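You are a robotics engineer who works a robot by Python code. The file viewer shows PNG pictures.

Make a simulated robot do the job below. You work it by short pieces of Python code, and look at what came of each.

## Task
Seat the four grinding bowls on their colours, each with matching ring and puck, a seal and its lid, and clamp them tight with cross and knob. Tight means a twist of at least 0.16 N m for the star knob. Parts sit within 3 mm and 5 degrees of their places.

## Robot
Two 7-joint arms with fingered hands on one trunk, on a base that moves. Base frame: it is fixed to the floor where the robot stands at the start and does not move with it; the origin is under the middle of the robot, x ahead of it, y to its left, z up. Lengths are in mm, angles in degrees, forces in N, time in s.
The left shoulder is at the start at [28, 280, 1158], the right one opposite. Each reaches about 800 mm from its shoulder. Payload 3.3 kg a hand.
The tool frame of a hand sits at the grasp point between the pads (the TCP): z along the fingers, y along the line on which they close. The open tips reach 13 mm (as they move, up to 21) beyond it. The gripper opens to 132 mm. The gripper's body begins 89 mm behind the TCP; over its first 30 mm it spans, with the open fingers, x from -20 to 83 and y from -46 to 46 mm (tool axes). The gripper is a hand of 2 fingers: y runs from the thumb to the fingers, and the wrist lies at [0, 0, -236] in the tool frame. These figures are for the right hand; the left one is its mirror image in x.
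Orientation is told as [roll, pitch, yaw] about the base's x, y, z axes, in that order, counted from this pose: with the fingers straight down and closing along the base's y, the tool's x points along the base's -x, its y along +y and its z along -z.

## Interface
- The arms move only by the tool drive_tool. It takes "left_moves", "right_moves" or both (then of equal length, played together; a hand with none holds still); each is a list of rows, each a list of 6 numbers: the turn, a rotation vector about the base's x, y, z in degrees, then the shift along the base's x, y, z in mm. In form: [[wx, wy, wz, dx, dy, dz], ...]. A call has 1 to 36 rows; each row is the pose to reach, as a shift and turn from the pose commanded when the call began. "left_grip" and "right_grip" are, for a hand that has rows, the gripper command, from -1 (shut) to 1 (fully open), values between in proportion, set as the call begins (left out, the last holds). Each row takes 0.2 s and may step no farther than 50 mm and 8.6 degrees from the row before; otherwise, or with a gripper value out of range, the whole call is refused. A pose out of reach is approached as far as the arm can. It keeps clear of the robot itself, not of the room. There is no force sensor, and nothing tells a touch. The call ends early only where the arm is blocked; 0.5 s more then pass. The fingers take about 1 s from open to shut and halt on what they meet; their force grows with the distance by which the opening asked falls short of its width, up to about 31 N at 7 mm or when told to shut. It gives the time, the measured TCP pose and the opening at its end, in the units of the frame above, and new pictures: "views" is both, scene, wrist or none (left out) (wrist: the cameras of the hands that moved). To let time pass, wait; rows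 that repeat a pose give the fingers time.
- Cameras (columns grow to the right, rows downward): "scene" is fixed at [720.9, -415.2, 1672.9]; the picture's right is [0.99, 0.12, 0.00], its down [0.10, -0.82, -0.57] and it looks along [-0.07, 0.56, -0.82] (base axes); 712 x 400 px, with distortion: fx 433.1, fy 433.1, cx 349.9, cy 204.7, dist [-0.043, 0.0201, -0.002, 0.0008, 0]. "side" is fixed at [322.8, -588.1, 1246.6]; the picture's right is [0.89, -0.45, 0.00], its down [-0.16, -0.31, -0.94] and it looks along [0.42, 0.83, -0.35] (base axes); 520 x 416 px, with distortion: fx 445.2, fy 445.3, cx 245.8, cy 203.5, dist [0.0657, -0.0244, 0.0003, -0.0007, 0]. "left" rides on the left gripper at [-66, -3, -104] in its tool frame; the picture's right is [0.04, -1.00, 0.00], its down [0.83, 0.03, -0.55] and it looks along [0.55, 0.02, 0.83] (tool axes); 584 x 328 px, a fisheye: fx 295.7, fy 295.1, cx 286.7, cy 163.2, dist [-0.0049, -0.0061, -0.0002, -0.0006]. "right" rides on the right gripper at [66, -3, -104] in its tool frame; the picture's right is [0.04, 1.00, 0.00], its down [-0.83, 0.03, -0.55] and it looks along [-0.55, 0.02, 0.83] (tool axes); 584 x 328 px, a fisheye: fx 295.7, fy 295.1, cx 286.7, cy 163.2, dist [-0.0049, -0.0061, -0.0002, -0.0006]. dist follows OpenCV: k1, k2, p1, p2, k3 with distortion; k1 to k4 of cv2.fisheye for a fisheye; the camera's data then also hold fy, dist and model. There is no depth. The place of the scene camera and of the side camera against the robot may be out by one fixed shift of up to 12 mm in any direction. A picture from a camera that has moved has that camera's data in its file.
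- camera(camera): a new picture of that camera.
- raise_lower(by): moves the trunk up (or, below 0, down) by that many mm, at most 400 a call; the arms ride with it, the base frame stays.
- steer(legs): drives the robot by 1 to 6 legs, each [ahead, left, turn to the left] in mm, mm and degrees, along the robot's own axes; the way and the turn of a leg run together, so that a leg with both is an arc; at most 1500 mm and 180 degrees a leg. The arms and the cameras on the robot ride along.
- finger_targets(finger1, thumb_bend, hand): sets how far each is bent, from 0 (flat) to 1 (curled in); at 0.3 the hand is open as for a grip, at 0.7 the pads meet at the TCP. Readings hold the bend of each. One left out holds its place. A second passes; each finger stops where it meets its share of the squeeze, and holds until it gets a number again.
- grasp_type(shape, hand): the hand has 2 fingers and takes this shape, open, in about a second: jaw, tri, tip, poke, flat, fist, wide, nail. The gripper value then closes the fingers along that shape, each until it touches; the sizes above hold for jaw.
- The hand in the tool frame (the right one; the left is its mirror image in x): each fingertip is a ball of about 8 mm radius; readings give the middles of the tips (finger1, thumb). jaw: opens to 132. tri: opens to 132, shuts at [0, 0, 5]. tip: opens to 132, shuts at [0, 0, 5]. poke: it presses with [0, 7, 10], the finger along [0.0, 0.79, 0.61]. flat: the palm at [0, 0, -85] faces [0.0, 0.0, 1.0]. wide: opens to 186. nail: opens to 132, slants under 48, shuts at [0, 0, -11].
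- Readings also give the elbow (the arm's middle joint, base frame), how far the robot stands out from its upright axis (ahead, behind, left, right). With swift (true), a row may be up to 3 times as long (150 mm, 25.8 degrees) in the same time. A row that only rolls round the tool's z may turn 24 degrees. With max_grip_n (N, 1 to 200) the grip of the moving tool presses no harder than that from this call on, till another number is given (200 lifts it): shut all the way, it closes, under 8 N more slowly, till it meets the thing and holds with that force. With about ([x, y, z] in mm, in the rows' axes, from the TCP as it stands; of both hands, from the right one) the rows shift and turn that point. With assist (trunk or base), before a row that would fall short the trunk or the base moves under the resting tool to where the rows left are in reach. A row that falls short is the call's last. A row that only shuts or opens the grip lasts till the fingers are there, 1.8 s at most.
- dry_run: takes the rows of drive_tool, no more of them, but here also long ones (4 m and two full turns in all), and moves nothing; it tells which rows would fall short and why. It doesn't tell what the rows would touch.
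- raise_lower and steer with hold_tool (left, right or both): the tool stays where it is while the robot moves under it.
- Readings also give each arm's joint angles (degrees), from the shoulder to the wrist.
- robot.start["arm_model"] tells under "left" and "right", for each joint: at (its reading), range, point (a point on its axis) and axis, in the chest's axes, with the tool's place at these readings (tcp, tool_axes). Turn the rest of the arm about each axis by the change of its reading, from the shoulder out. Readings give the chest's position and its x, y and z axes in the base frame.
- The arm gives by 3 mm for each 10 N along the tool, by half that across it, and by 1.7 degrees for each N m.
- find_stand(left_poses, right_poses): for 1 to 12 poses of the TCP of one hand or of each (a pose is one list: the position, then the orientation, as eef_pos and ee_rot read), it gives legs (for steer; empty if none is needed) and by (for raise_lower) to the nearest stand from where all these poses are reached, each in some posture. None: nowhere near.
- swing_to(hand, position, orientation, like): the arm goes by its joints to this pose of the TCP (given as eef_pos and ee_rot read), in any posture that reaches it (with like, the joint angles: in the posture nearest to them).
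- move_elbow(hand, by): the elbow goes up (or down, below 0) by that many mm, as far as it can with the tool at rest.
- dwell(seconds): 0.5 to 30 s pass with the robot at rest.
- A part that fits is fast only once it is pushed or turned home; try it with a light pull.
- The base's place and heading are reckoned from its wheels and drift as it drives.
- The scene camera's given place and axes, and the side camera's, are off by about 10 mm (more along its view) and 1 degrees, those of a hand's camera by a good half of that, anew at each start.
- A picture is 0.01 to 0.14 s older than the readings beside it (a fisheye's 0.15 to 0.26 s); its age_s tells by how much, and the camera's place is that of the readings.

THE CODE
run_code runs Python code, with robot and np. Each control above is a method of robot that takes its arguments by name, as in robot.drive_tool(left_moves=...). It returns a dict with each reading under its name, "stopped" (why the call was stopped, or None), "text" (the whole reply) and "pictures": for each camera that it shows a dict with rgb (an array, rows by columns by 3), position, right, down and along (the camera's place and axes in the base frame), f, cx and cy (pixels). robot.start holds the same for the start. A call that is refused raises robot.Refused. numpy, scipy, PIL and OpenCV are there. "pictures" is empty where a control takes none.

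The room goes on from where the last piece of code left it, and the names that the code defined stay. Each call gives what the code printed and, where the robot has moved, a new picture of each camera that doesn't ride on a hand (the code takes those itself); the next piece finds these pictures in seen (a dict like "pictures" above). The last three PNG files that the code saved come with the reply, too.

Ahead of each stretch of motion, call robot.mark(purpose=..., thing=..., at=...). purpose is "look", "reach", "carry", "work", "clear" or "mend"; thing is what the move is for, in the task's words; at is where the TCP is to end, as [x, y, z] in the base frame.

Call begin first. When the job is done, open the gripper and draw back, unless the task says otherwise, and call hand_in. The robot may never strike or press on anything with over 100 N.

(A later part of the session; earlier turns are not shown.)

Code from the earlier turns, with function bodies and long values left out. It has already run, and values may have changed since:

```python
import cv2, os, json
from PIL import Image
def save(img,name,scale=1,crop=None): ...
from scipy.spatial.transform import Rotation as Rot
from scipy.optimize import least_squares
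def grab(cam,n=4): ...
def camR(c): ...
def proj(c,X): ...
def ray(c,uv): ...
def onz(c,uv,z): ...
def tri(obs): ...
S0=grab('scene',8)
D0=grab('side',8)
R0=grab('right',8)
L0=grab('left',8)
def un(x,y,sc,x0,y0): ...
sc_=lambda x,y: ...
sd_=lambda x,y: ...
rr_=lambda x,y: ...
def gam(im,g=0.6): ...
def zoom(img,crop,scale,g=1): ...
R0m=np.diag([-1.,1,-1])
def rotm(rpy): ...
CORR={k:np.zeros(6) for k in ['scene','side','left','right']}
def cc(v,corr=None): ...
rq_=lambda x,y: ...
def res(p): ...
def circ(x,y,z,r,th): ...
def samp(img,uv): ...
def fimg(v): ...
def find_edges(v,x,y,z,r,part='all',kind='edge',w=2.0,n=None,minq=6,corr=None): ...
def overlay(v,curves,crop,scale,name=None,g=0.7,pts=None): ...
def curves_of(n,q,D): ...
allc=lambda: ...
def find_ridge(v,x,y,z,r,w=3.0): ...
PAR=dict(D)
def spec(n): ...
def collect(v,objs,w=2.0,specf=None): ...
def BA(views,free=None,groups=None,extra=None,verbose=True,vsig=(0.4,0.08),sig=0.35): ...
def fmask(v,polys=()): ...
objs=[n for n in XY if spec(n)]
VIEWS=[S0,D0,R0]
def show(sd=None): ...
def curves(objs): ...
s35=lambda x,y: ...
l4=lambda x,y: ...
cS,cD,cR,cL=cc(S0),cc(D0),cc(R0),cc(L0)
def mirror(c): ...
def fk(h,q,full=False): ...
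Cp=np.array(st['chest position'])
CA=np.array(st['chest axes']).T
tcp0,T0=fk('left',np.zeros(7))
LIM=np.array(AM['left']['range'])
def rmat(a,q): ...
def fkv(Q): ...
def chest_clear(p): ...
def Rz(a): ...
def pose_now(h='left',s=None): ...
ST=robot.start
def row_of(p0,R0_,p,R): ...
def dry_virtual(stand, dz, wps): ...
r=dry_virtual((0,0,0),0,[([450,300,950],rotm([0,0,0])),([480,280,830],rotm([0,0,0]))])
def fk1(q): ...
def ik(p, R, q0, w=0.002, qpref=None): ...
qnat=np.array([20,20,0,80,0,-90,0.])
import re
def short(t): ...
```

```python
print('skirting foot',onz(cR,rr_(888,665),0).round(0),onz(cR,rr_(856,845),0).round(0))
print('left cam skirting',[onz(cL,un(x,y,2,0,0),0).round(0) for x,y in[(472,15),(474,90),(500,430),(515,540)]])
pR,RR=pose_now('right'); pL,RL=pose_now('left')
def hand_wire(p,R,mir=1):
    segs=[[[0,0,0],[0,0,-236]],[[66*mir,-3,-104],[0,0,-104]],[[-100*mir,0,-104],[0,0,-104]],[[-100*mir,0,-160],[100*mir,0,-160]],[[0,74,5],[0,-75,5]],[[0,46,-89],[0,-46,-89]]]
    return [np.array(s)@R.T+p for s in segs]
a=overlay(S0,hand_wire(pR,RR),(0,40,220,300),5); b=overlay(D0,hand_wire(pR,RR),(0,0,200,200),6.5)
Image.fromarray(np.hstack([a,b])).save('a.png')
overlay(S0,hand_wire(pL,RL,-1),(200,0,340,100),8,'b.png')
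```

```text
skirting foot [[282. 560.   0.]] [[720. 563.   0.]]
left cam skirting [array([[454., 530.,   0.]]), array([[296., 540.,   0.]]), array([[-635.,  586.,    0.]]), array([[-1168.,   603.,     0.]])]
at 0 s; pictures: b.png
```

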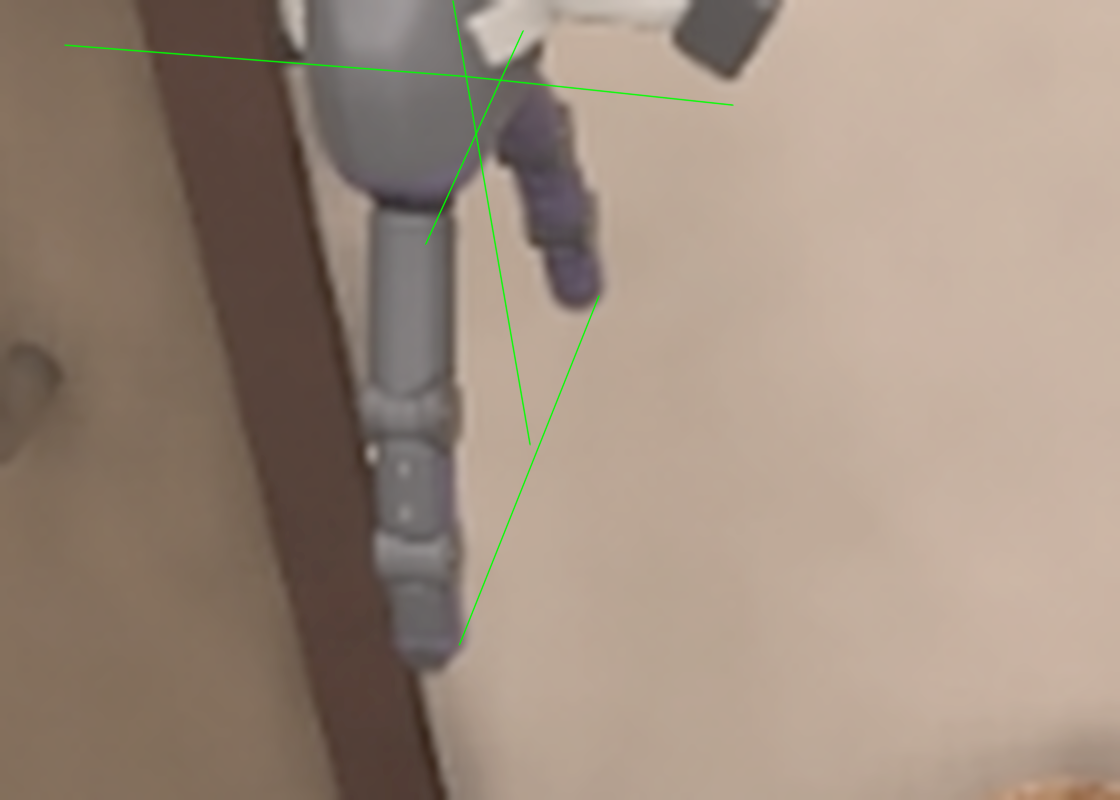

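View /workdir/runs/start0/a.png

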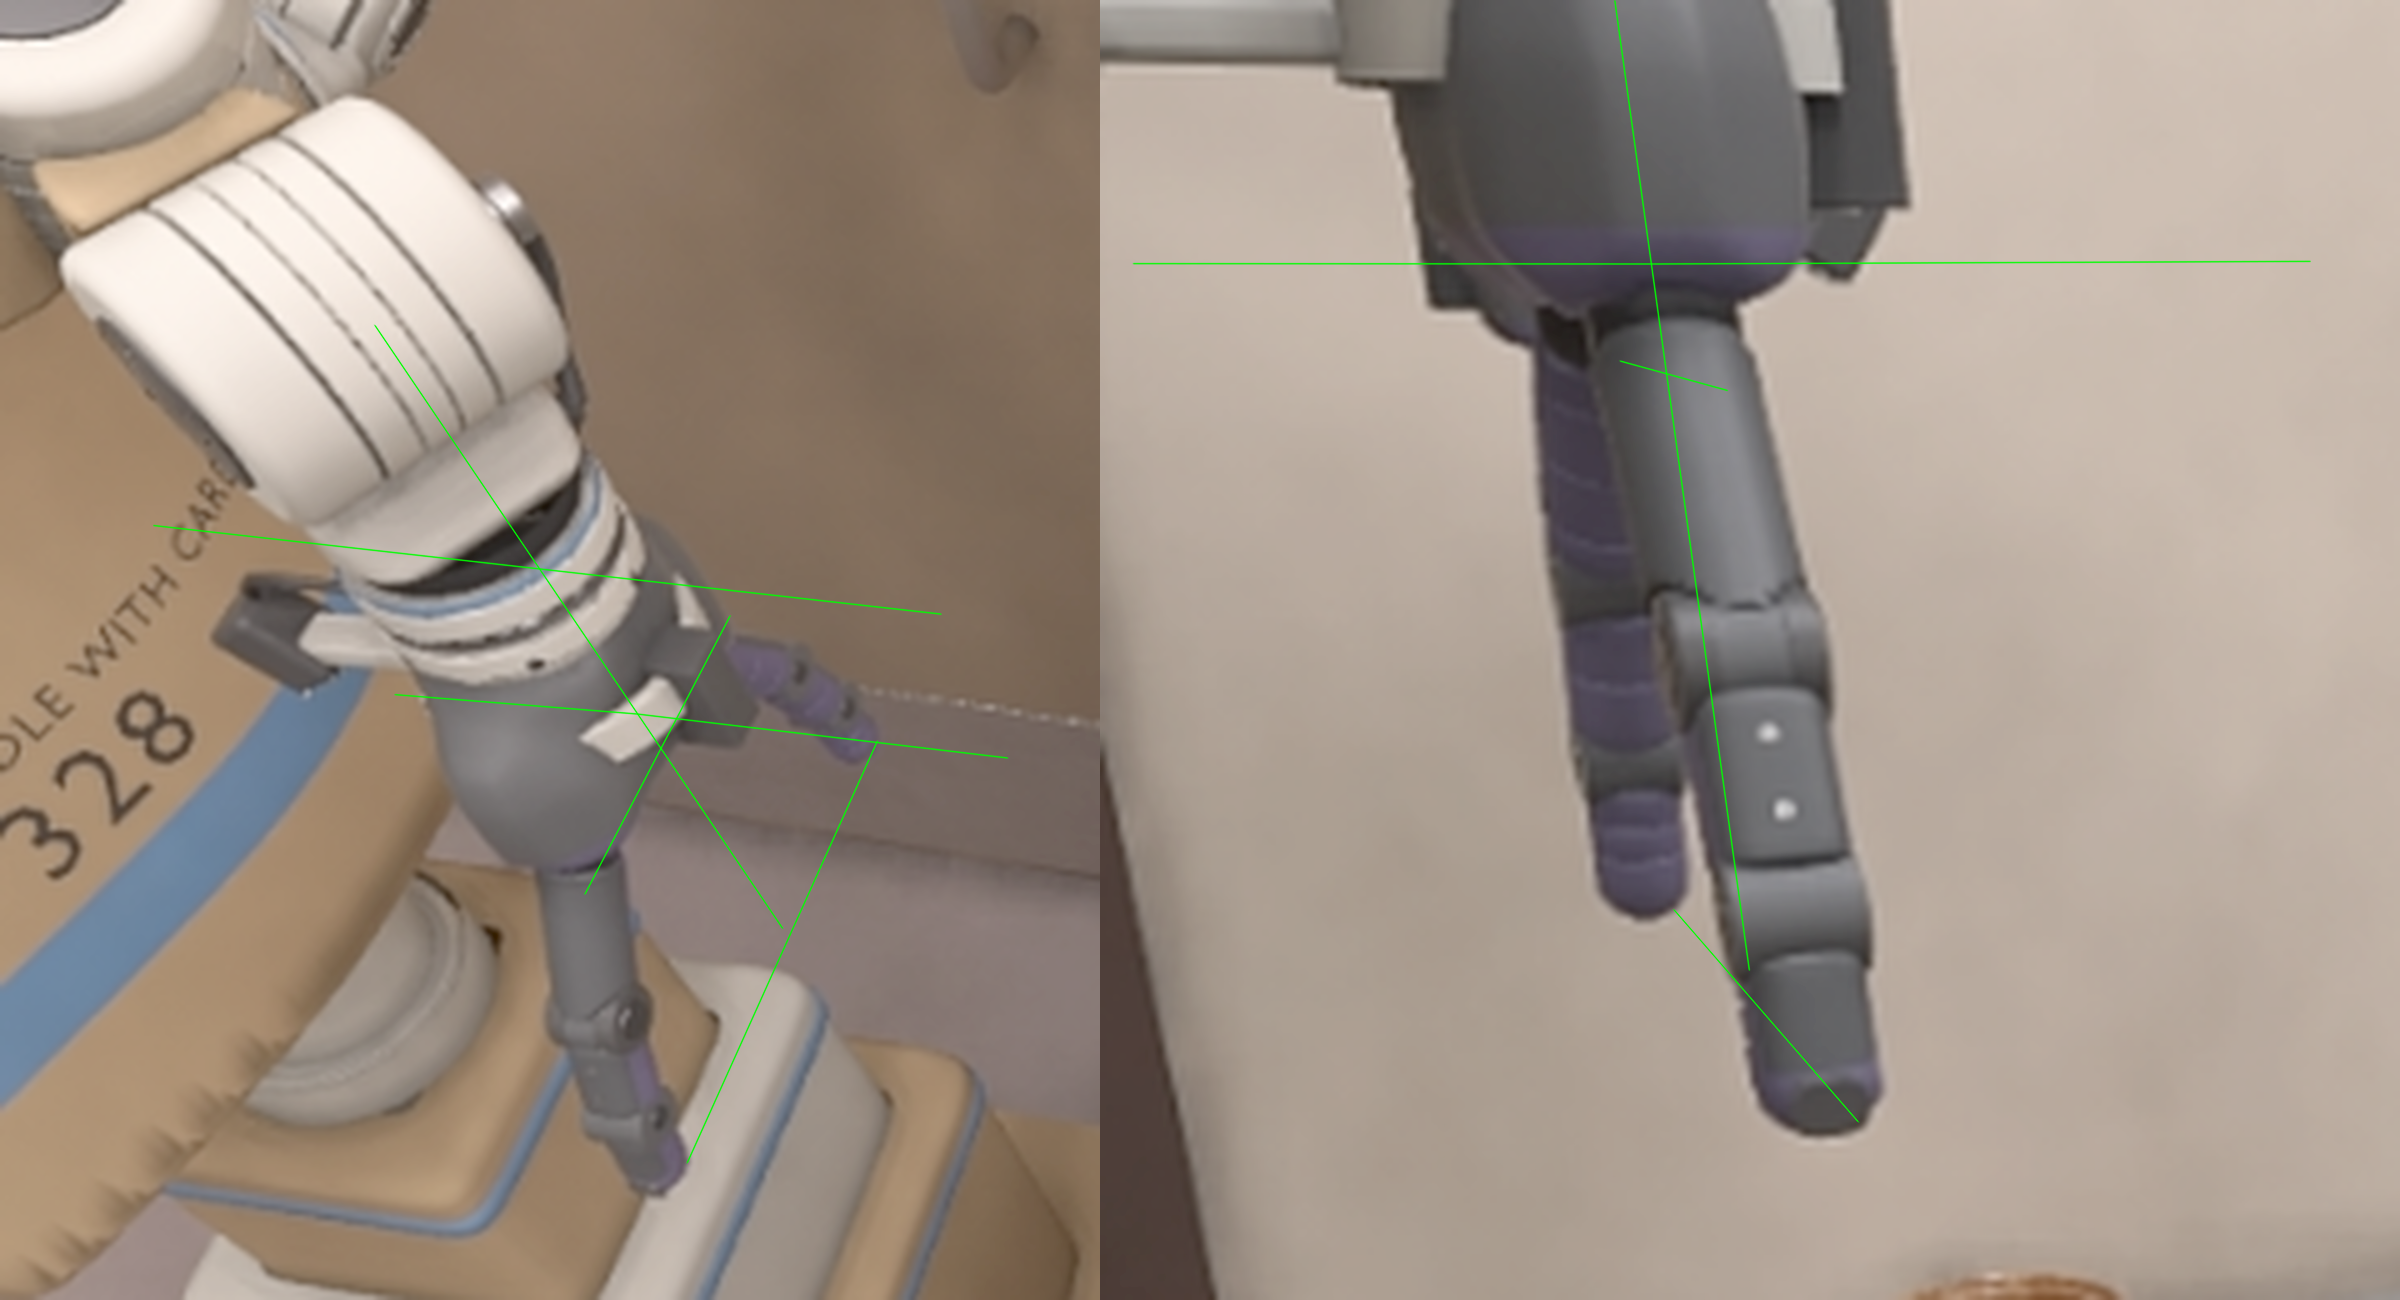

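```python
def tips_world(s,h):
    p,R=pose_now(h,s); return [p+R@np.array(t) for t in s[h+'_fingertips']]
def ball_edges(v,uv0,rpx,ang0,span=75,w=3):
    # edge points round uv0, ang0 = image direction (deg, y down) of the distal end
    a=np.radians(ang0+np.linspace(-span,span,19)); d=np.stack([np.cos(a),np.sin(a)],1); s=np.arange(-w-1,w+1.01,.25)
    c=np.array(uv0,float); r=rpx
    for it in range(3):
        pr=samp(fimg(v),c+d[:,None,:]*(r+s)[None,:,None]); g=np.linalg.norm(pr[:,4:]-pr[:,:-4],axis=2); ss=s[2:-2]; k=g.argmax(1); q=g.max(1)
        wt=np.clip(g-0.6*q[:,None],0,None)*(np.abs(ss[None]-ss[k][:,None])<1.3); e=(wt*ss).sum(1)/wt.sum(1); P_=c+d*(r+e)[:,None]
        o=least_squares(lambda x:np.linalg.norm(P_-x[:2],axis=1)-rpx,c,loss='soft_l1',f_scale=.4); c=o.x
    return P_[np.abs(o.fun)<1],c
tl,tr=tips_world(ST,'left'),tips_world(ST,'right')
BALLS=[(R0,tr[0],un(848,338,4,230,70),15.5,-85),(R0,tr[1],un(472,332,4,0,60),16,-75),(L0,tl[0],un(291,307,2,0,0),15.5,-80),(L0,tl[1],un(893,288,2,0,0),15.5,-95),
(S0,tr[0],un(853,738,5,0,40),4.8,50),(S0,tr[1],un(655,1165,5,0,40),5.5,70),(S0,tl[0],un(578,283,8,200,0),3.4,80),(S0,tl[1],un(428,640,8,200,0),3.9,88),
(D0,tr[0],un(1643-1100,875,6.5,0,0),6.5,85),(D0,tr[1],un(1823-1100,1080,6.5,0,0),8.7,85)]
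BO=[]; ims=[]
for v,C,uv0,r,a0 in BALLS:
    P_,c=ball_edges(v,uv0,r,a0,w=3 if r>10 else 1.5); BO.append((v,C,P_)); print(v['grp'],c.round(1),proj(cc(v),C).round(1),len(P_), round(8/np.linalg.norm(C-v['position'])*v['f'],1))
    x0,y0=int(max(c[0]-25,0)),int(max(c[1]-25,0)); ims.append(overlay(v,[],(x0,y0,x0+50,y0+50),6,pts=np.vstack([P_,c,proj(cc(v),C)])))
Image.fromarray(np.vstack([np.hstack(ims[:5]),np.hstack(ims[5:])])).save('a.png')
def ballres(Q,C):
    out=[]
    for v,X,P_ in BO:
        c=cc(v,C[v['grp']]); d=X-c['position']; L=np.linalg.norm(d); ang=np.arccos(np.clip(ray(c,P_)@d/L,-1,1))
        out.append((ang-np.arcsin(Q['tip_r']/L))*L/(1.5 if v['grp'] in('left','right') else 2.5))
    return np.concatenate(out+[[(Q['tip_r']-8.2)/0.5]])
```

```text
right [443.3 154.8] [[439.1 157.3]] 14 15.8
right [116.3 143. ] [[131.9 147.5]] 17 16.1
left [145.7 152.4] [[132.3 161. ]] 19 15.8
left [446.8 143.3] [[445.1 149.5]] 19 16.2
scene [170.3 187.4] [[175.  187.8]] 17 4.7
scene [130.1 273.6] [[137.5 271.7]] 18 5.1
scene [271.5  34.9] [[274.3  36.4]] 19 3.3
scene [253.1  79.6] [[256.9  79.9]] 18 3.7
side [ 83.3 134.7] [[ 87.7 139.8]] 19 6.3
side [110.6 166.2] [[116.4 172.3]] 17 8.5
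at 0 s; pictures: a.png
```

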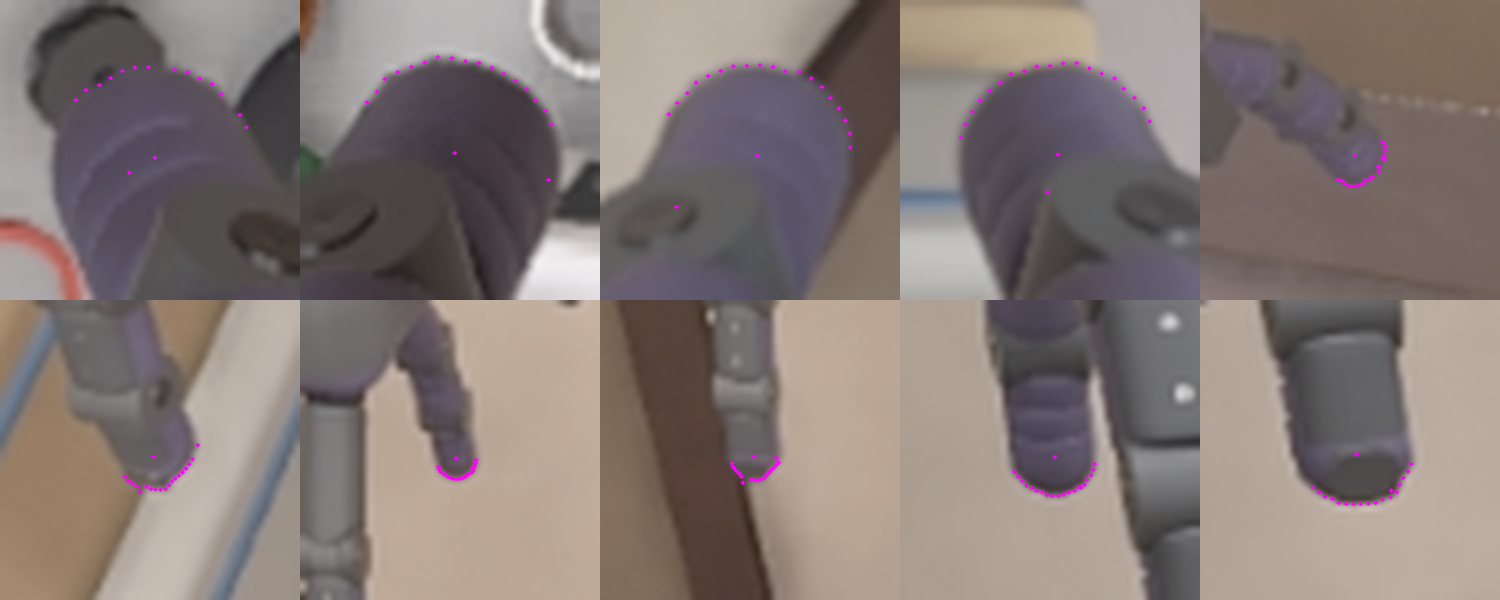

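```python
PAR['tip_r']=8.2
PRI={'scene':(9,0.7),'side':(9,0.7),'left':(4.5,0.45),'right':(4.5,0.45)}
def allkeys(views,more=('tip_r',)): return sorted({k for v in views for o in v['obs'] for k in o[:4]}|set(more))
for it in range(3):
    sd=BA(VIEWS,free=allkeys(VIEWS),groups=['scene','side','left','right'],extra=ballres,verbose=it==2,vsig=(0.1,0.02))
    for v in VIEWS: collect(v,objs)
show(); print({k:round(float(v),1) for k,v in sd.items() if k in('zt','dAx','dAy')})
for v,C,P_ in BO: 
    c=cc(v); d=C-c['position']; L=np.linalg.norm(d); e=np.arccos(ray(c,P_)@d/L)*L-PAR['tip_r']; print(v['grp'],e[[0,len(e)//2,-1]].round(1))
overlay(L0,curves(['dA','dN']),(440,0,584,80),8,'a.png')
```

```text
med err [0.1, 0.17, 0.14]
scene [ 6.19 -4.79  6.83  0.21  0.23  0.99] [3.18 2.43 2.   0.15 0.2  0.12]
side [ 0.53 12.39  6.73  0.21 -0.24 -0.4 ] [1.46 0.94 1.83 0.09 0.11 0.09]
left [-4.22  2.86 -5.51  0.07  0.09  0.27] [1.36 1.14 0.79 0.44 0.43 0.22]
right [ 3.06  1.04  9.12 -0.04 -0.12  0.14] [0.67 0.57 0.74 0.11 0.12 0.11]
{'zt': 799.4, 'bowl_z': 838.5, 'bowl_R': 46.1, 'bowl_r': 37.8, 'ring_z': 825.0, 'ring_R': 28.9, 'ring_r': 20.7, 'puck_z': 824.0, 'puck_R': 14.7, 'lid_z': 810.0, 'lid_R': 46.0, 'lk_z': 825.2, 'lk_R': 11.5, 'seal_z': 800.7, 'seal_R': 38.6, 'knob_z': 815.2, 'knob_R': 20.4, 'plate_z': 819.5, 'disc_R': 44.3, 'seat_R': 50.2, 'seat_z': 818.7, 'disc_z': 812.8, 'tip_r': 8.5}
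{'bA': (562.2, 467.4), 'bS': (568.5, 360.9), 'bN': (565.1, 257.6), 'bZ': (965.2, 111.7), 'rZ': (779.2, 338.5), 'rA': (758.0, 130.8), 'rN': (855.3, 136.0), 'rS': (1079.9, 67.7), 'pS': (780.3, 421.9), 'pA': (853.0, 419.5), 'pZ': (976.0, 444.1), 'pN': (675.9, 339.7), 'lS': (695.5, 245.4), 'lA': (1071.5, 403.1), 'lN': (1049.0, 246.7), 'lZ': (1021.1, -104.2), 's1': (647.4, 138.2), 's2': (817.1, 245.3), 's3': (928.2, 329.9), 's4': (688.3, 436.0), 'knob': (546.5, 150.0), 'cross': (852.4, -91.6), 'post': (619.6, -54.7), 'c1': (491.7, -173.7), 'c2': (501.0, 73.5), 'c3': (738.8, -182.6), 'c4': (749.0, 62.9), 'dA': (568.9, 15.8), 'dS': (693.1, 10.9), 'dN': (563.9, -108.6), 'dZ': (688.2, -113.3)}
{'dAx': 0.8, 'dAy': 0.9, 'zt': 1.7}
right [-0.3 -0.2  0. ]
right [0.1 0.  0.4]
left [ 0.1 -0.  -0.1]
left [ 0.3 -0.4  0.1]
scene [ 0.7 -0.4 -1.5]
scene [-0.4  1.2  0.8]
scene [-0.5 -0.4 -1.4]
scene [0.3 1.4 0.3]
side [-0.6  0.  -0.5]
side [-0.2 -0.  -0.1]
at 0 s; pictures: a.png
```

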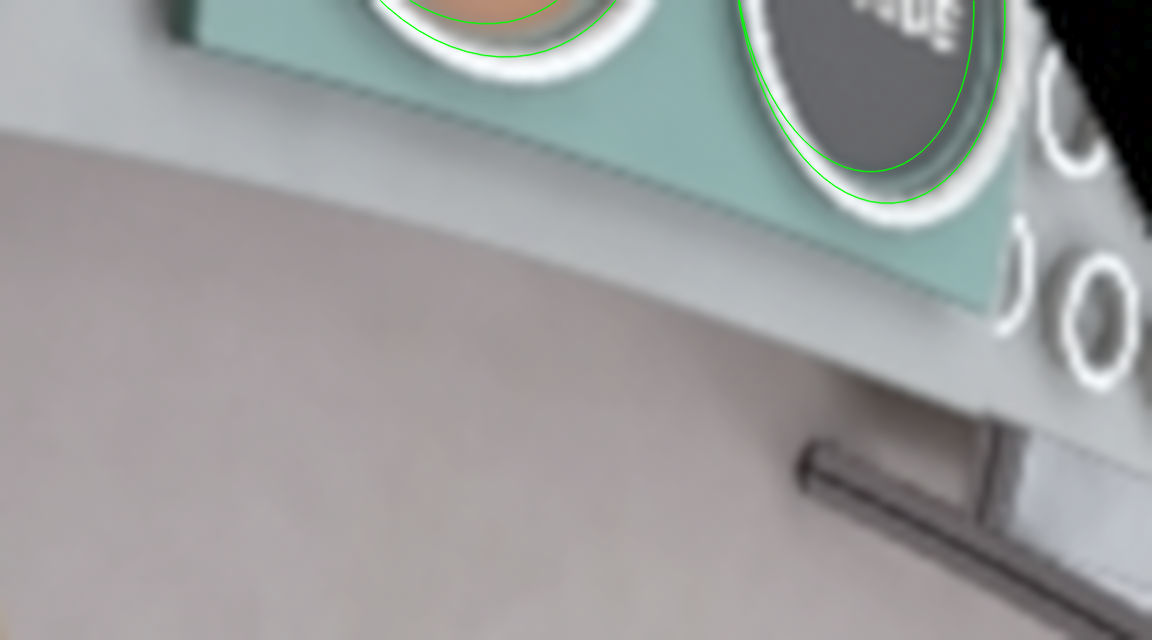

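```python
def W(n): return np.array([PAR[n+'x'],PAR[n+'y']])
def stand_for(sh,hd): return (*(np.array(sh)-Rz(hd)[:2,:2]@[28,280]),hd)
def test_seq(sh,hd,dz,seq,first):
    stand=stand_for(sh,hd); print('stand',np.round(stand),'trunk',dz)
    for a,za,ya,b,zb,yb in seq:
        pa,pb=W(a),W(b); aza=np.degrees(np.arctan2(*(pa-sh)[::-1])); azb=np.degrees(np.arctan2(*(pb-sh)[::-1]))
        ya=aza+70 if ya is None else ya; yb=azb+70 if yb is None else yb
        pol=lambda r,az,z:[sh[0]+r*np.cos(np.radians(az)),sh[1]+r*np.sin(np.radians(az)),z]
        wps=[(pol(350,hd+10,910),rotm([0,0,hd+80])),(pol(350,(hd+10+aza)/2,910),rotm([0,0,(hd+80+ya)/2])),([*pa,890],rotm([0,0,ya])),([*pa,za],rotm([0,0,ya])),([*pa,890],rotm([0,0,ya])),
             (pol(max(260,(np.linalg.norm(pa-sh)+np.linalg.norm(pb-sh))/2.3),(aza+azb)/2,910),rotm([0,0,(ya+yb)/2])),([*pb,910],rotm([0,0,yb])),([*pb,zb],rotm([0,0,yb]))]
        print(' ',a,round(np.linalg.norm(pa-sh)),round(aza-hd),b,round(np.linalg.norm(pb-sh)),round(azb-hd),short(dry_virtual(stand,dz,wps)['text']))
seqN=[('bN',829,80,'dN',841,45),('bS',829,80,'dS',841,45),('bA',829,45,'dA',841,0),('rA',820,None,'dA',840,None),('rN',820,None,'dN',840,None),('pN',822,None,'dN',850,None),('s1',813,None,'dN',865,None)]
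for hd in(-30,-35):
  for dz in (110,135): test_seq(np.array([365,165]),hd,dz,seqN,None)
seqF=[('bZ',829,None,'dZ',841,None),('rZ',820,None,'dZ',840,None),('rS',820,None,'dS',840,None),('pZ',822,None,'dZ',850,None),('pA',822,None,'dA',850,None),('pS',822,None,'dS',850,None),('s2',813,None,'dZ',865,None),('s3',813,None,'dA',865,None),('lN',822,None,'dN',872,None),('lA',822,None,'dA',872,None),('lZ',822,None,'dZ',872,None),('cross',813,None,'dZ',910,None)]
for dz in (90,120): test_seq(np.array([590,250]),-60,dz,seqF,None)
```

```text
stand [201. -63. -30.] trunk 110
  bN 220 55 dN 338 -24 ok
  bS 282 74 dS 362 5 ok
  bA 361 87 dA 253 -6 ok
  rA 395 25 dA 253 -6 ok
  rN 491 27 dN 338 -24 ok
  pN 357 59 dN 338 -24 ok
  s1 284 25 dN 338 -24 ok
stand [201. -63. -30.] trunk 135
  bN 220 55 dN 338 -24 ok
  bS 282 74 dS 362 5 ok
  bA 361 87 dA 253 -6 ok
  rA 395 25 dA 253 -6 ok
  rN 491 27 dN 338 -24 ok
  pN 357 59 dN 338 -24 ok
  s1 284 25 dN 338 -24 ok
stand [181. -48. -35.] trunk 110
  bN 220 60 dN 338 -19 ok
  bS 282 79 dS 362 10 ok
  bA 361 92 dA 253 -1 ok
  rA 395 30 dA 253 -1 ok
  rN 491 32 dN 338 -19 ok
  pN 357 64 dN 338 -19 ok
  s1 284 30 dN 338 -19 ok
stand [181. -48. -35.] trunk 135
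  bN 220 60 dN 338 -19 ok
  bS 282 79 dS 362 10 ok
  bA 361 92 dA 253 -1 ok
  rA 395 30 dA 253 -1 ok
  rN 491 32 dN 338 -19 ok
  pN 357 64 dN 338 -19 ok
  s1 284 30 dN 338 -19 ok
stand [334. 134. -60.] trunk 90
  bZ 400 40 dZ 376 -15 ok
  rZ 209 85 dZ 376 -15 ok
  rS 523 40 dS 260 -7 row 4, 5 j3  47.0/0.0
  pZ 432 87 dZ 376 -15 ok
  pA 313 93 dA 235 -35 ok
  pS 256 102 dS 260 -7 ok
  s2 227 59 dZ 376 -15 ok
  s3 347 73 dA 235 -35 ok
  lN 459 60 dN 360 -34 ok
  lA 505 78 dA 235 -35 ok
  lZ 558 21 dZ 376 -15 row 3, 4, 5, 6 j3  38.0/1.0
  cross 431 8 dZ 376 -15 ok
stand [334. 134. -60.] trunk 120
  bZ 400 40 dZ 376 -15 ok
  rZ 209 85 dZ 376 -15 ok
  rS 523 40 dS 260 -7 row 4, 5 j3  67.0/0.0
  pZ 432 87 dZ 376 -15 ok
  pA 313 93 dA 235 -35 ok
  pS 256 102 dS 260 -7 ok
  s2 227 59 dZ 376 -15 ok
  s3 347 73 dA 235 -35 ok
  lN 459 60 dN 360 -34 ok
  lA 505 78 dA 235 -35 ok
  lZ 558 21 dZ 376 -15 row 3, 4, 5, 6 j3  40.0/1.0
  cross 431 8 dZ 376 -15 ok
at 0 s; pictures: scene, side
```

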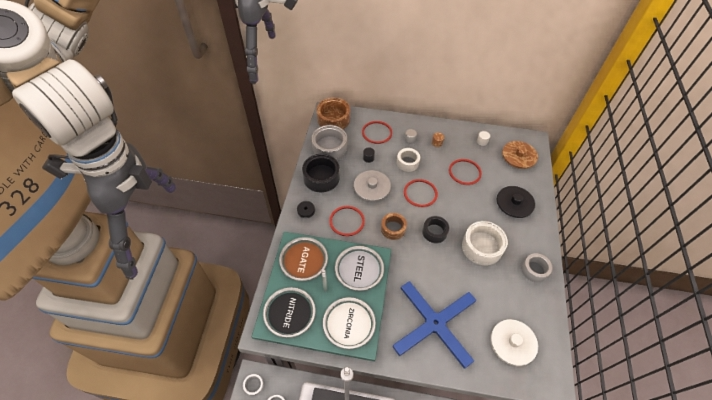

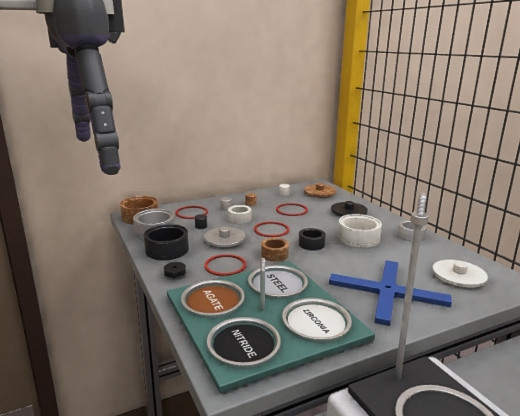

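```python
def leg_to(target,s):
    x,y,h=s['robot x, y, heading']; d=Rz(h)[:2,:2].T@(np.array(target[:2])-[x,y]); t=np.radians(target[2]-h)
    if abs(t)<1e-3: return [float(d[0]),float(d[1]),0.]
    V=np.array([[np.sin(t),-(1-np.cos(t))],[1-np.cos(t),np.sin(t)]])/t; a=np.linalg.solve(V,d); return [float(a[0]),float(a[1]),float(np.degrees(t))]
def rep(s):
    global ST; ST=s
    print('t',s['time'],'stop',s['stopped'],'pos',s['left_eef_pos'],'rot',s['left_ee_rot'],'gap',s['left_finger_gap'],'tips',s['left_fingertips'],'q',s['left_joint angles'],'elbow',s['left_elbow'],'base',s['robot x, y, heading'],'chest',s['chest position'])
robot.mark(purpose='reach',thing='nitride grinding bowl',at=[565,258,829])
rep(robot.raise_lower(by=115))
leg=leg_to((181,-48,-35),ST); print(leg)
rep(robot.steer(legs=[leg])); print(ST['text'])
L1=grab('left',6); L1['grp']='left'; L1['st']=ST
overlay(L1,curves(objs),(0,0,584,328),2.7,'a.png')
```

```text
t 1.9 stop None pos [441.8, 331.2, 1218.4] rot [-0.1, 0.2, 0.0] gap 132.2 tips [[0.4, 74.7, 5.3], [0.1, -74.6, 4.7]] q [141.8, 14.5, -146.2, 64.7, -84.2, 59.1, -152.7] elbow [219.0, 338.7, 1480.2] base [0.0, -1.3, -0.2] chest [6.6, 1.7, 1271.4]
[189.54832536254978, 10.373665931616808, -34.8]
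t 4.4 stop None pos [731.5, -31.1, 1218.3] rot [0.0, 0.2, -35.3] gap 132.2 tips [[0.4, 74.7, 5.3], [0.1, -74.6, 4.7]] q [141.7, 14.4, -146.3, 64.7, -84.2, 59.2, -152.7] elbow [550.6, 101.9, 1480.7] base [181.7, -45.1, -35.5] chest [183.7, -48.9, 1271.5]
time: 4.4
left_eef_pos: [731.5, -31.1, 1218.3]
left_ee_rot: [0.0, 0.2, -35.3]
left_finger_gap: 132.2
left_shape: jaw
left_bend: [0.3, 0.3]
left_fingertips: [[0.4, 74.7, 5.3], [0.1, -74.6, 4.7]]
left_joint angles: [141.7, 14.4, -146.3, 64.7, -84.2, 59.2, -152.7]
left_elbow: [550.6, 101.9, 1480.7]
right_eef_pos: [432.3, -369.2, 1243.8]
right_ee_rot: [-0.2, 0.2, -35.1]
right_finger_gap: 132.0
right_shape: jaw
right_bend: [0.3, 0.3]
right_fingertips: [[0.2, 74.0, 5.4], [-0.3, -74.2, 5.4]]
right_joint angles: [145.3, -4.7, -124.8, 67.7, -84.1, 63.8, 57.3]
right_elbow: [208.6, -354.0, 1496.5]
trunk travel left (down, up): [-553.0, 208.0]
robot x, y, heading: [181.7, -45.1, -35.5]
stands out: [534.0, 306.0, 414.0, 338.0]
chest position: [183.7, -48.9, 1271.5]
chest axes: [[0.8173, -0.576, -0.0145], [0.5761, 0.8174, -0.0009], [0.0123, -0.0076, 0.9999]]
at 4 s; pictures: scene, side, a.png
```

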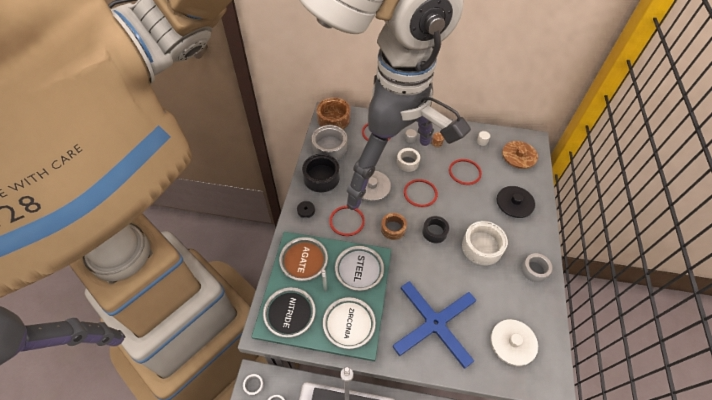

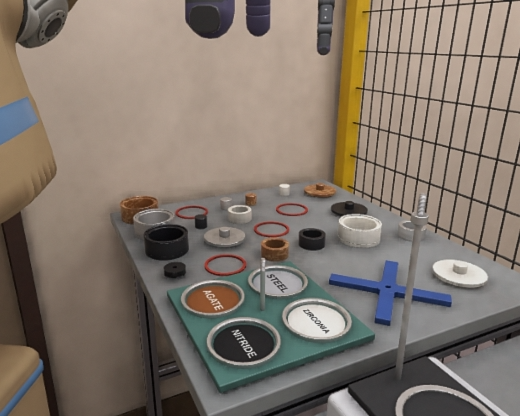

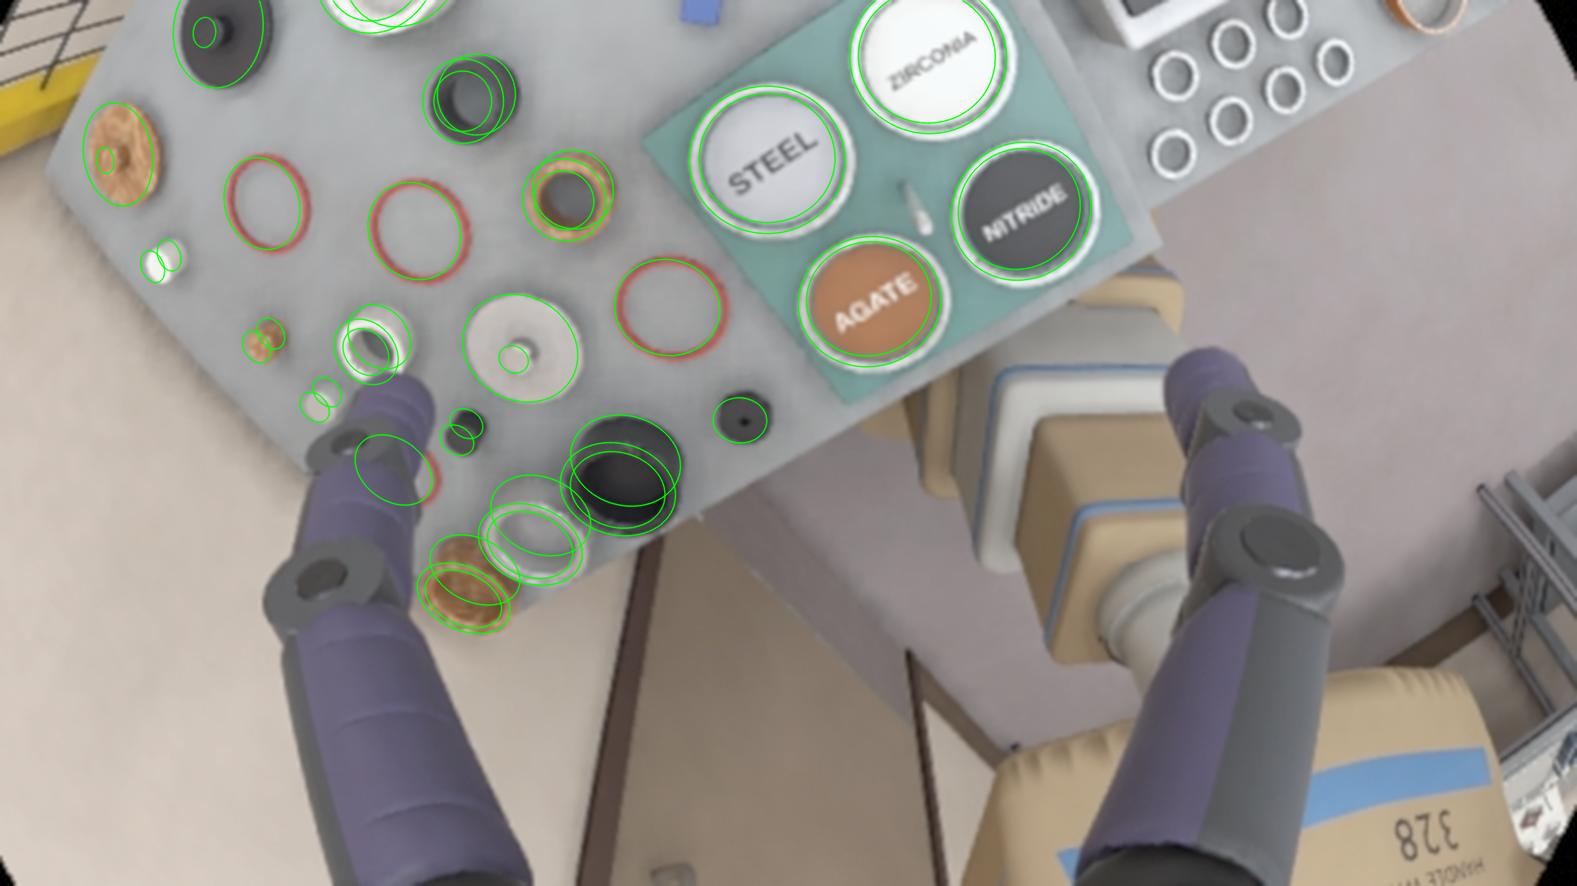

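```python
L0['st']=robot.start
for v in(L0,L1):
    p,R=pose_now('left',v['st']); print((R.T@(v['position']-p)).round(2),Rot.from_matrix(camR(v)@R).as_rotvec(degrees=True).round(2))
STC={'st1':np.array([181.7,-45.1,0])}; CORR['st1']=np.zeros(6); STAND='st1'; L1['stand']='st1'
def stT(k,C=None):
    e=(C or CORR)[k]; R=Rot.from_rotvec(np.radians(e[3:])).as_matrix(); c=STC[k]+[0,0,850]; return R,c+e[:3]-R@c   # reading -> world
def cc(v,corr=None,C=None):
    corr=(C or CORR)[v['grp']]+v.get('e',0) if corr is None else corr
    if '_R' not in v: v['_R']=camR(v)
    R=v['_R']; pos=np.array(v['position'])+R.T@corr[:3]; R=Rot.from_rotvec(np.radians(corr[3:])).as_matrix()@R
    if v.get('stand'): A,t=stT(v['stand'],C); pos=A@pos+t; R=R@A.T
    return dict(position=pos,R=R,f=v['f'],fy=v['fy'],cx=v['cx'],cy=v['cy'],dist=v['dist'],model=v['model'])
PRIV={g:np.array([a]*3+[b]*3) for g,(a,b) in PRI.items()}
def pri(g): return PRIV.get(g,np.array([8,8,.7,.1,.1,.8]))
def BA(views,free=None,groups=None,extra=None,verbose=True,vsig=(0.35,0.1),sig=0.35,psig=30):
    views=[v for v in views if v['obs']]
    keys=allkeys(views) if free is None else list(free)
    if groups is None: groups=sorted({v['grp'] for v in views}|{v['stand'] for v in views if v.get('stand')})
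    hv=[v for v in views if v['grp'] in('left','right')] if vsig else []
    x0=np.r_[[PAR[k] for k in keys],np.concatenate([CORR[g] for g in groups]) if groups else [],np.concatenate([v.get('e',np.zeros(6)) for v in hv]) if hv else []]
    nk=len(keys); ng=6*len(groups)
    for v in views:
        v['_th']=np.concatenate([o[4] for o in v['obs']]); v['_uv']=np.vstack([o[5] for o in v['obs']]); v['_nn']=np.vstack([o[6] for o in v['obs']]); v['_n']=[len(o[4]) for o in v['obs']]
        v['_k']=sorted({k for o in v['obs'] for k in o[:4]}); v['_cache']=None
    def f(x,split=False):
        Q=dict(PAR); Q.update(zip(keys,x[:nk])); C=dict(CORR); C.update({g:x[nk+6*i:nk+6*i+6] for i,g in enumerate(groups)})
        E={id(v):x[nk+ng+6*i:nk+ng+6*i+6] for i,v in enumerate(hv)}; out=[]
        for v in views:
            co=C[v['grp']]+E.get(id(v),v.get('e',0)); sg=(tuple(Q[k] for k in v['_k']),tuple(co),tuple(C[v['stand']]) if v.get('stand') else 0)
            if not split and v['_cache'] is not None and v['_cache'][0]==sg: out.append(v['_cache'][1]); continue
            A=np.repeat(np.array([[Q[k] for k in o[:4]] for o in v['obs']]),v['_n'],0); th=v['_th']
            X=np.stack([A[:,0]+A[:,3]*np.cos(th),A[:,1]+A[:,3]*np.sin(th),A[:,2]],1)
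            e=((proj(cc(v,co,C),X)-v['_uv'])*v['_nn']).sum(1)
            if split: out.append(e); continue
            e=e/sig; e=0.35*np.sign(e)*np.sqrt(np.log1p(e*e)); out.append(e); v['_cache']=(sg,e)
        if split: return out
        for g in groups: out.append(C[g]/pri(g))
        for e in E.values(): out+=[e[:3]/vsig[0],e[3:]/vsig[1]]
        out.append((x[:nk]-x0[:nk])/psig)
        if extra: out.append(np.atleast_1d(extra(Q,C)))
        return np.concatenate(out)
    o=least_squares(f,x0,x_scale='jac',max_nfev=15); x=o.x
    sd=np.sqrt(np.diag(np.linalg.inv(o.jac.T@o.jac)))
    PAR.update(zip(keys,x[:nk]))
    for i,g in enumerate(groups): CORR[g]=x[nk+6*i:nk+6*i+6].copy()
    for i,v in enumerate(hv): v['e']=x[nk+ng+6*i:nk+ng+6*i+6].copy()
    if verbose:
        print('med err',[round(float(np.median(np.abs(e))),2) for e in f(x,True)])
        for i,g in enumerate(groups): print(g,CORR[g].round(2),sd[nk+6*i:nk+6*i+6].round(2))
        print('view e',[v['e'].round(2).tolist() for v in hv[-3:]])
    return dict(zip(keys,sd[:nk]))
def ballres(Q,C):
    out=[]
    for v,X,P_ in BO:
        c=cc(v,C[v['grp']],C)
        if v.get('stand'): A,t=stT(v['stand'],C); X=A@X+t
        d=X-c['position']; L=np.linalg.norm(d); ang=np.arccos(np.clip(ray(c,P_)@d/L,-1,1))
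        out.append((ang-np.arcsin(Q['tip_r']/L))*L/(1.5 if v['grp'] in('left','right') else 2.5))
    return np.concatenate(out+[[(Q['tip_r']-8.2)/0.5]])
def hand_mask(v):
    # fingers in a hand picture, from the fingertip readings
    s=v['st']; p,R=pose_now('left',s); c=cc(dict(v,stand=None)); m=np.zeros(v['rgb'].shape[:2],np.uint8)
    for t,sg in zip(s['left_fingertips'],(1,-1)):
        t=np.array(t); y1=sg*max(abs(t[1])+3,0)
        chain=[(t,9.5),(np.array([0,y1,t[2]-20]),12),(np.array([0,sg*max(abs(t[1])*0.8+12,26),t[2]-48]),15),(np.array([0,sg*36,-95]),17)]
        for (a,ra),(b,rb) in zip(chain[:-1],chain[1:]):
            for u in np.linspace(0,1,10):
                X=p+R@(a+(b-a)*u); uv=proj(c,X)[0]; cv2.circle(m,(int(uv[0]),int(uv[1])),int(1.05*v['f']*(ra+(rb-ra)*u)/np.linalg.norm(X-c['position'])),1,-1)
    fmask(v); v['mask']=v['mask']|(m>0)
hand_mask(L1)
VIEWS=[S0,D0,R0,L1]
for it in range(3):
    collect(L1,objs,w=3 if it==0 else 2); sd=BA(VIEWS,extra=ballres,verbose=it==2)
collect(L0,['dA','dN'],w=3); hand_mask(L0); VIEWS.append(L0)
for it in range(2):
    for v in VIEWS: collect(v,objs if v is not L0 else['dA','dN'])
    sd=BA(VIEWS,extra=ballres,verbose=it==1)
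show()
im=overlay(L1,curves(objs),(0,0,584,328),2.7); im[cv2.resize(L1['mask'].astype(np.uint8),im.shape[1::-1])>0]//=2; Image.fromarray(im).save('a.png')
```

```text
[ -66.92   -2.8  -103.12] [ 26.67 -25.61  84.78]
[ -67.1    -3.21 -103.83] [ 26.65 -25.76  84.98]
med err [0.11, 0.18, 0.13, 0.12]
left [-2.98  3.25 -5.49 -0.11  0.5   0.37] [0.78 0.7  0.73 0.18 0.22 0.19]
right [ 3.06  1.14  9.05 -0.08 -0.11  0.15] [0.69 0.58 0.74 0.14 0.14 0.13]
scene [ 5.77 -3.71  7.63  0.14  0.22  0.96] [2.65 2.07 1.79 0.13 0.17 0.11]
side [ 0.31 12.37  7.3   0.22 -0.24 -0.43] [1.42 0.9  1.73 0.08 0.11 0.08]
st1 [-0.1   0.75 -0.03  0.01 -0.02  0.02] [1.69 2.63 0.65 0.1  0.09 0.25]
view e [[0.1, 0.02, 0.03, -0.0, -0.02, -0.03], [-0.0, -0.0, 0.01, -0.01, 0.02, 0.01]]
med err [0.1, 0.18, 0.14, 0.12, 0.04]
left [-2.99  3.25 -5.47 -0.12  0.5   0.46] [0.67 0.69 0.71 0.16 0.17 0.13]
right [ 3.08  1.12  9.04 -0.08 -0.1   0.14] [0.68 0.58 0.74 0.14 0.14 0.12]
scene [ 5.57 -3.35  7.97  0.13  0.22  0.93] [2.58 2.   1.72 0.13 0.16 0.1 ]
side [ 0.05 12.4   7.66  0.21 -0.25 -0.44] [1.34 0.89 1.64 0.07 0.1  0.08]
st1 [-0.73  1.28 -0.02  0.01 -0.01 -0.08] [1.49 1.97 0.65 0.09 0.08 0.19]
view e [[0.09, 0.02, 0.03, -0.0, -0.02, -0.03], [-0.0, -0.0, 0.01, -0.0, 0.01, 0.01], [-0.02, -0.04, 0.0, -0.01, 0.01, 0.03]]
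{'zt': 799.7, 'bowl_z': 838.8, 'bowl_R': 45.9, 'bowl_r': 37.7, 'ring_z': 825.3, 'ring_R': 28.8, 'ring_r': 20.6, 'puck_z': 824.0, 'puck_R': 14.7, 'lid_z': 810.3, 'lid_R': 46.0, 'lk_z': 825.4, 'lk_R': 11.3, 'seal_z': 801.1, 'seal_R': 38.7, 'knob_z': 815.6, 'knob_R': 20.2, 'plate_z': 819.5, 'disc_R': 44.2, 'seat_R': 50.2, 'seat_z': 819.2, 'disc_z': 813.3, 'tip_r': 8.5}
{'bA': (562.1, 467.6), 'bS': (568.2, 361.3), 'bN': (564.8, 257.6), 'bZ': (964.1, 111.3), 'rZ': (778.8, 338.2), 'rA': (757.5, 130.6), 'rN': (854.3, 135.8), 'rS': (1078.6, 67.1), 'pS': (779.9, 421.9), 'pA': (852.9, 419.7), 'pZ': (975.3, 443.8), 'pN': (675.6, 339.7), 'lS': (695.2, 245.4), 'lA': (1070.9, 402.5), 'lN': (1047.6, 245.9), 'lZ': (1019.6, -104.4), 's1': (647.1, 138.1), 's2': (816.4, 245.0), 's3': (927.4, 329.5), 's4': (688.1, 435.8), 'knob': (546.4, 150.1), 'cross': (852.4, -91.6), 'post': (619.6, -54.7), 'c1': (491.7, -173.7), 'c2': (501.0, 73.5), 'c3': (738.8, -182.6), 'c4': (749.0, 62.9), 'dA': (568.4, 15.7), 'dS': (692.4, 10.8), 'dN': (563.3, -108.5), 'dZ': (687.3, -113.2)}
at 4 s; pictures: a.png
```

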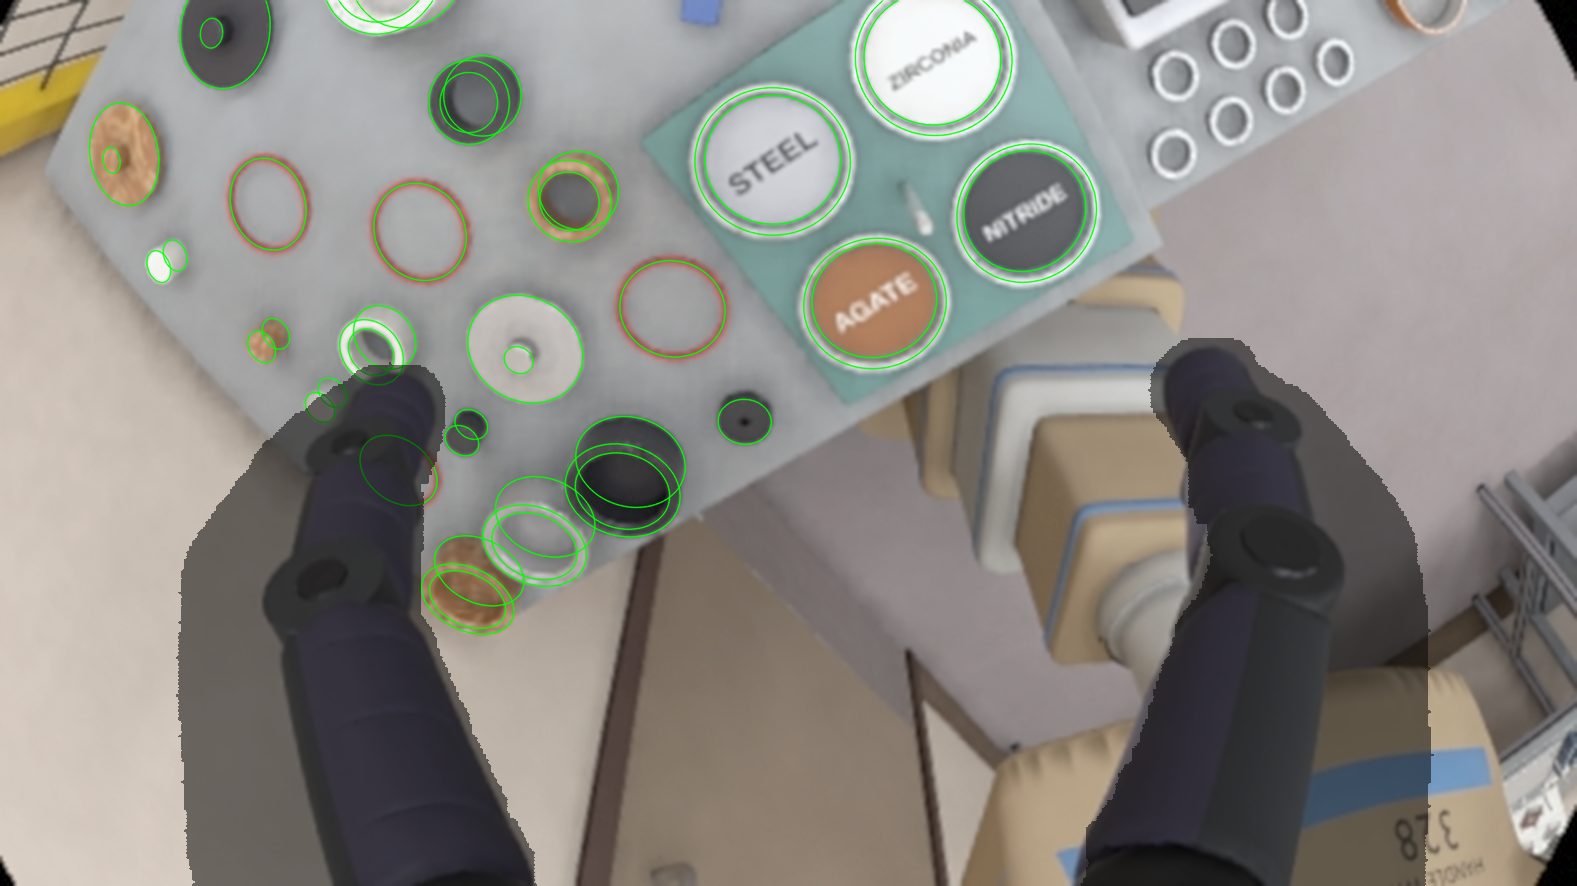

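```python
def ori(yaw,tx=0,ty=0): return Rot.from_rotvec(np.radians([tx,ty,0])).as_matrix()@rotm([0,0,yaw])
def unori(R,near):
    z=R[:,2]; ax=np.cross([0,0,-1.],z); n=np.linalg.norm(ax); rv=ax/max(n,1e-9)*np.arctan2(n,-z[2])
    M=Rot.from_rotvec(-rv).as_matrix()@R@R0m.T; y=np.degrees(np.arctan2(M[1,0],M[0,0])); return (y-near+180)%360-180+near,*np.degrees(rv[:2])
YAW=-35.
def to_world(p,R):
    A,t=stT(STAND); return A@p+t,A@R
def to_read(p,R):
    A,t=stT(STAND); return A.T@(np.array(p)-t),A.T@R
def cur():
    p,R=to_world(*pose_now()); return np.r_[p,unori(R,YAW)]
def plan(wps,vmax=42,acc=14,vend=3,blend=45,start=None):
    P_=[cur() if start is None else np.array(start,float)]+[np.r_[w,np.zeros(6-len(w))].astype(float) for w in wps]
    dist=lambda d:max(np.linalg.norm(d[:3]),np.linalg.norm(d[3:])*vmax/8.0)
    pts=[P_[0]]
    for a,b,c in zip(P_[:-2],P_[1:-1],P_[2:]):
        la,lc=np.linalg.norm((b-a)[:3]),np.linalg.norm((c-b)[:3]); u=b+(a-b)*min(.5,blend/max(la,1e-6)); w=b+(c-b)*min(.5,blend/max(lc,1e-6))
        pts+=[(1-t)**2*u+2*t*(1-t)*b+t*t*w for t in np.linspace(0,1,12)]
    pts.append(P_[-1]); pts=np.array(pts); s=np.r_[0,np.cumsum([dist(d)+1e-6 for d in np.diff(pts,axis=0)])]; L=s[-1]
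    ss=np.linspace(0,L,400); v=np.minimum(vmax,np.minimum(np.sqrt(vend**2+2*acc*ss),np.sqrt(vend**2+2*acc*(L-ss)))); T=np.r_[0,np.cumsum(np.diff(ss)/((v[1:]+v[:-1])/2))]
    n=max(1,int(np.ceil(T[-1]))); sk=np.interp(np.arange(1,n+1)/n*T[-1],T,ss)
    return np.stack([np.interp(sk,s,pts[:,k]) for k in range(6)],1)
def rows_of(path):
    p0,R0_=pose_now(); return [[round(float(a),3) for a in row_of(p0,R0_,*to_read(w[:3],ori(*w[3:])))] for w in path]
def G(op): return float(np.clip(op/66.-1,-1,1))
def run(path,op=None,force=None,check=True,**kw):
    global YAW
    rows=rows_of(path)
    if check:
        t=robot.dry_run(left_moves=rows)['text']
        if 'would fall short' in t: raise RuntimeError('dry: '+t[:400]+str(np.round(path).tolist()))
    if op is not None: kw['left_grip']=G(op)
    if force is not None: kw['max_grip_n']=force
    s=robot.drive_tool(left_moves=rows,**kw); YAW=path[-1][3]; rep(s); print('  rows',len(rows),'world',cur().round(1),'err',(cur()-path[-1]).round(1))
    if s['stopped']: print(s['text'][:500]); raise RuntimeError('stopped')
    return s
def go(wps,op=None,force=None,check=True,**kw): return run(plan(wps,**kw),op,force,check)
def grip(op,force=None,n=1):
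    kw={} if force is None else {'max_grip_n':force}
    s=robot.drive_tool(left_moves=[[0]*6]*n,left_grip=G(op),**kw); rep(s); return s
def look(n=5):
    v=grab('left',n); v['grp']='left'; v['st']=ST; v['stand']=STAND; hand_mask(v); return v
go([[715,70,1040,10],[640,225,925,60],[*W('bN'),885,80]],op=118,blend=120)
L2=look(); overlay(L2,curves(objs),(0,0,584,328),2.7,'a.png')
```

```text
t 9.8 stop None pos [561.7, 257.1, 886.3] rot [0.1, 0.0, 80.2] gap 116.6 tips [[-0.1, 66.4, 4.9], [0.2, -68.2, 4.7]] q [94.4, 103.8, -118.7, 135.1, -72.6, -18.3, -36.0] elbow [488.5, 431.6, 1258.9] base [181.6, -45.0, -35.5] chest [183.8, -45.1, 1275.6]
  rows 18 world [5.614e+02 2.579e+02 8.864e+02 8.010e+01 0.000e+00 1.000e-01] err [-3.4  0.3  1.4  0.1  0.   0.1]
at 10 s; pictures: scene, side, a.png
```

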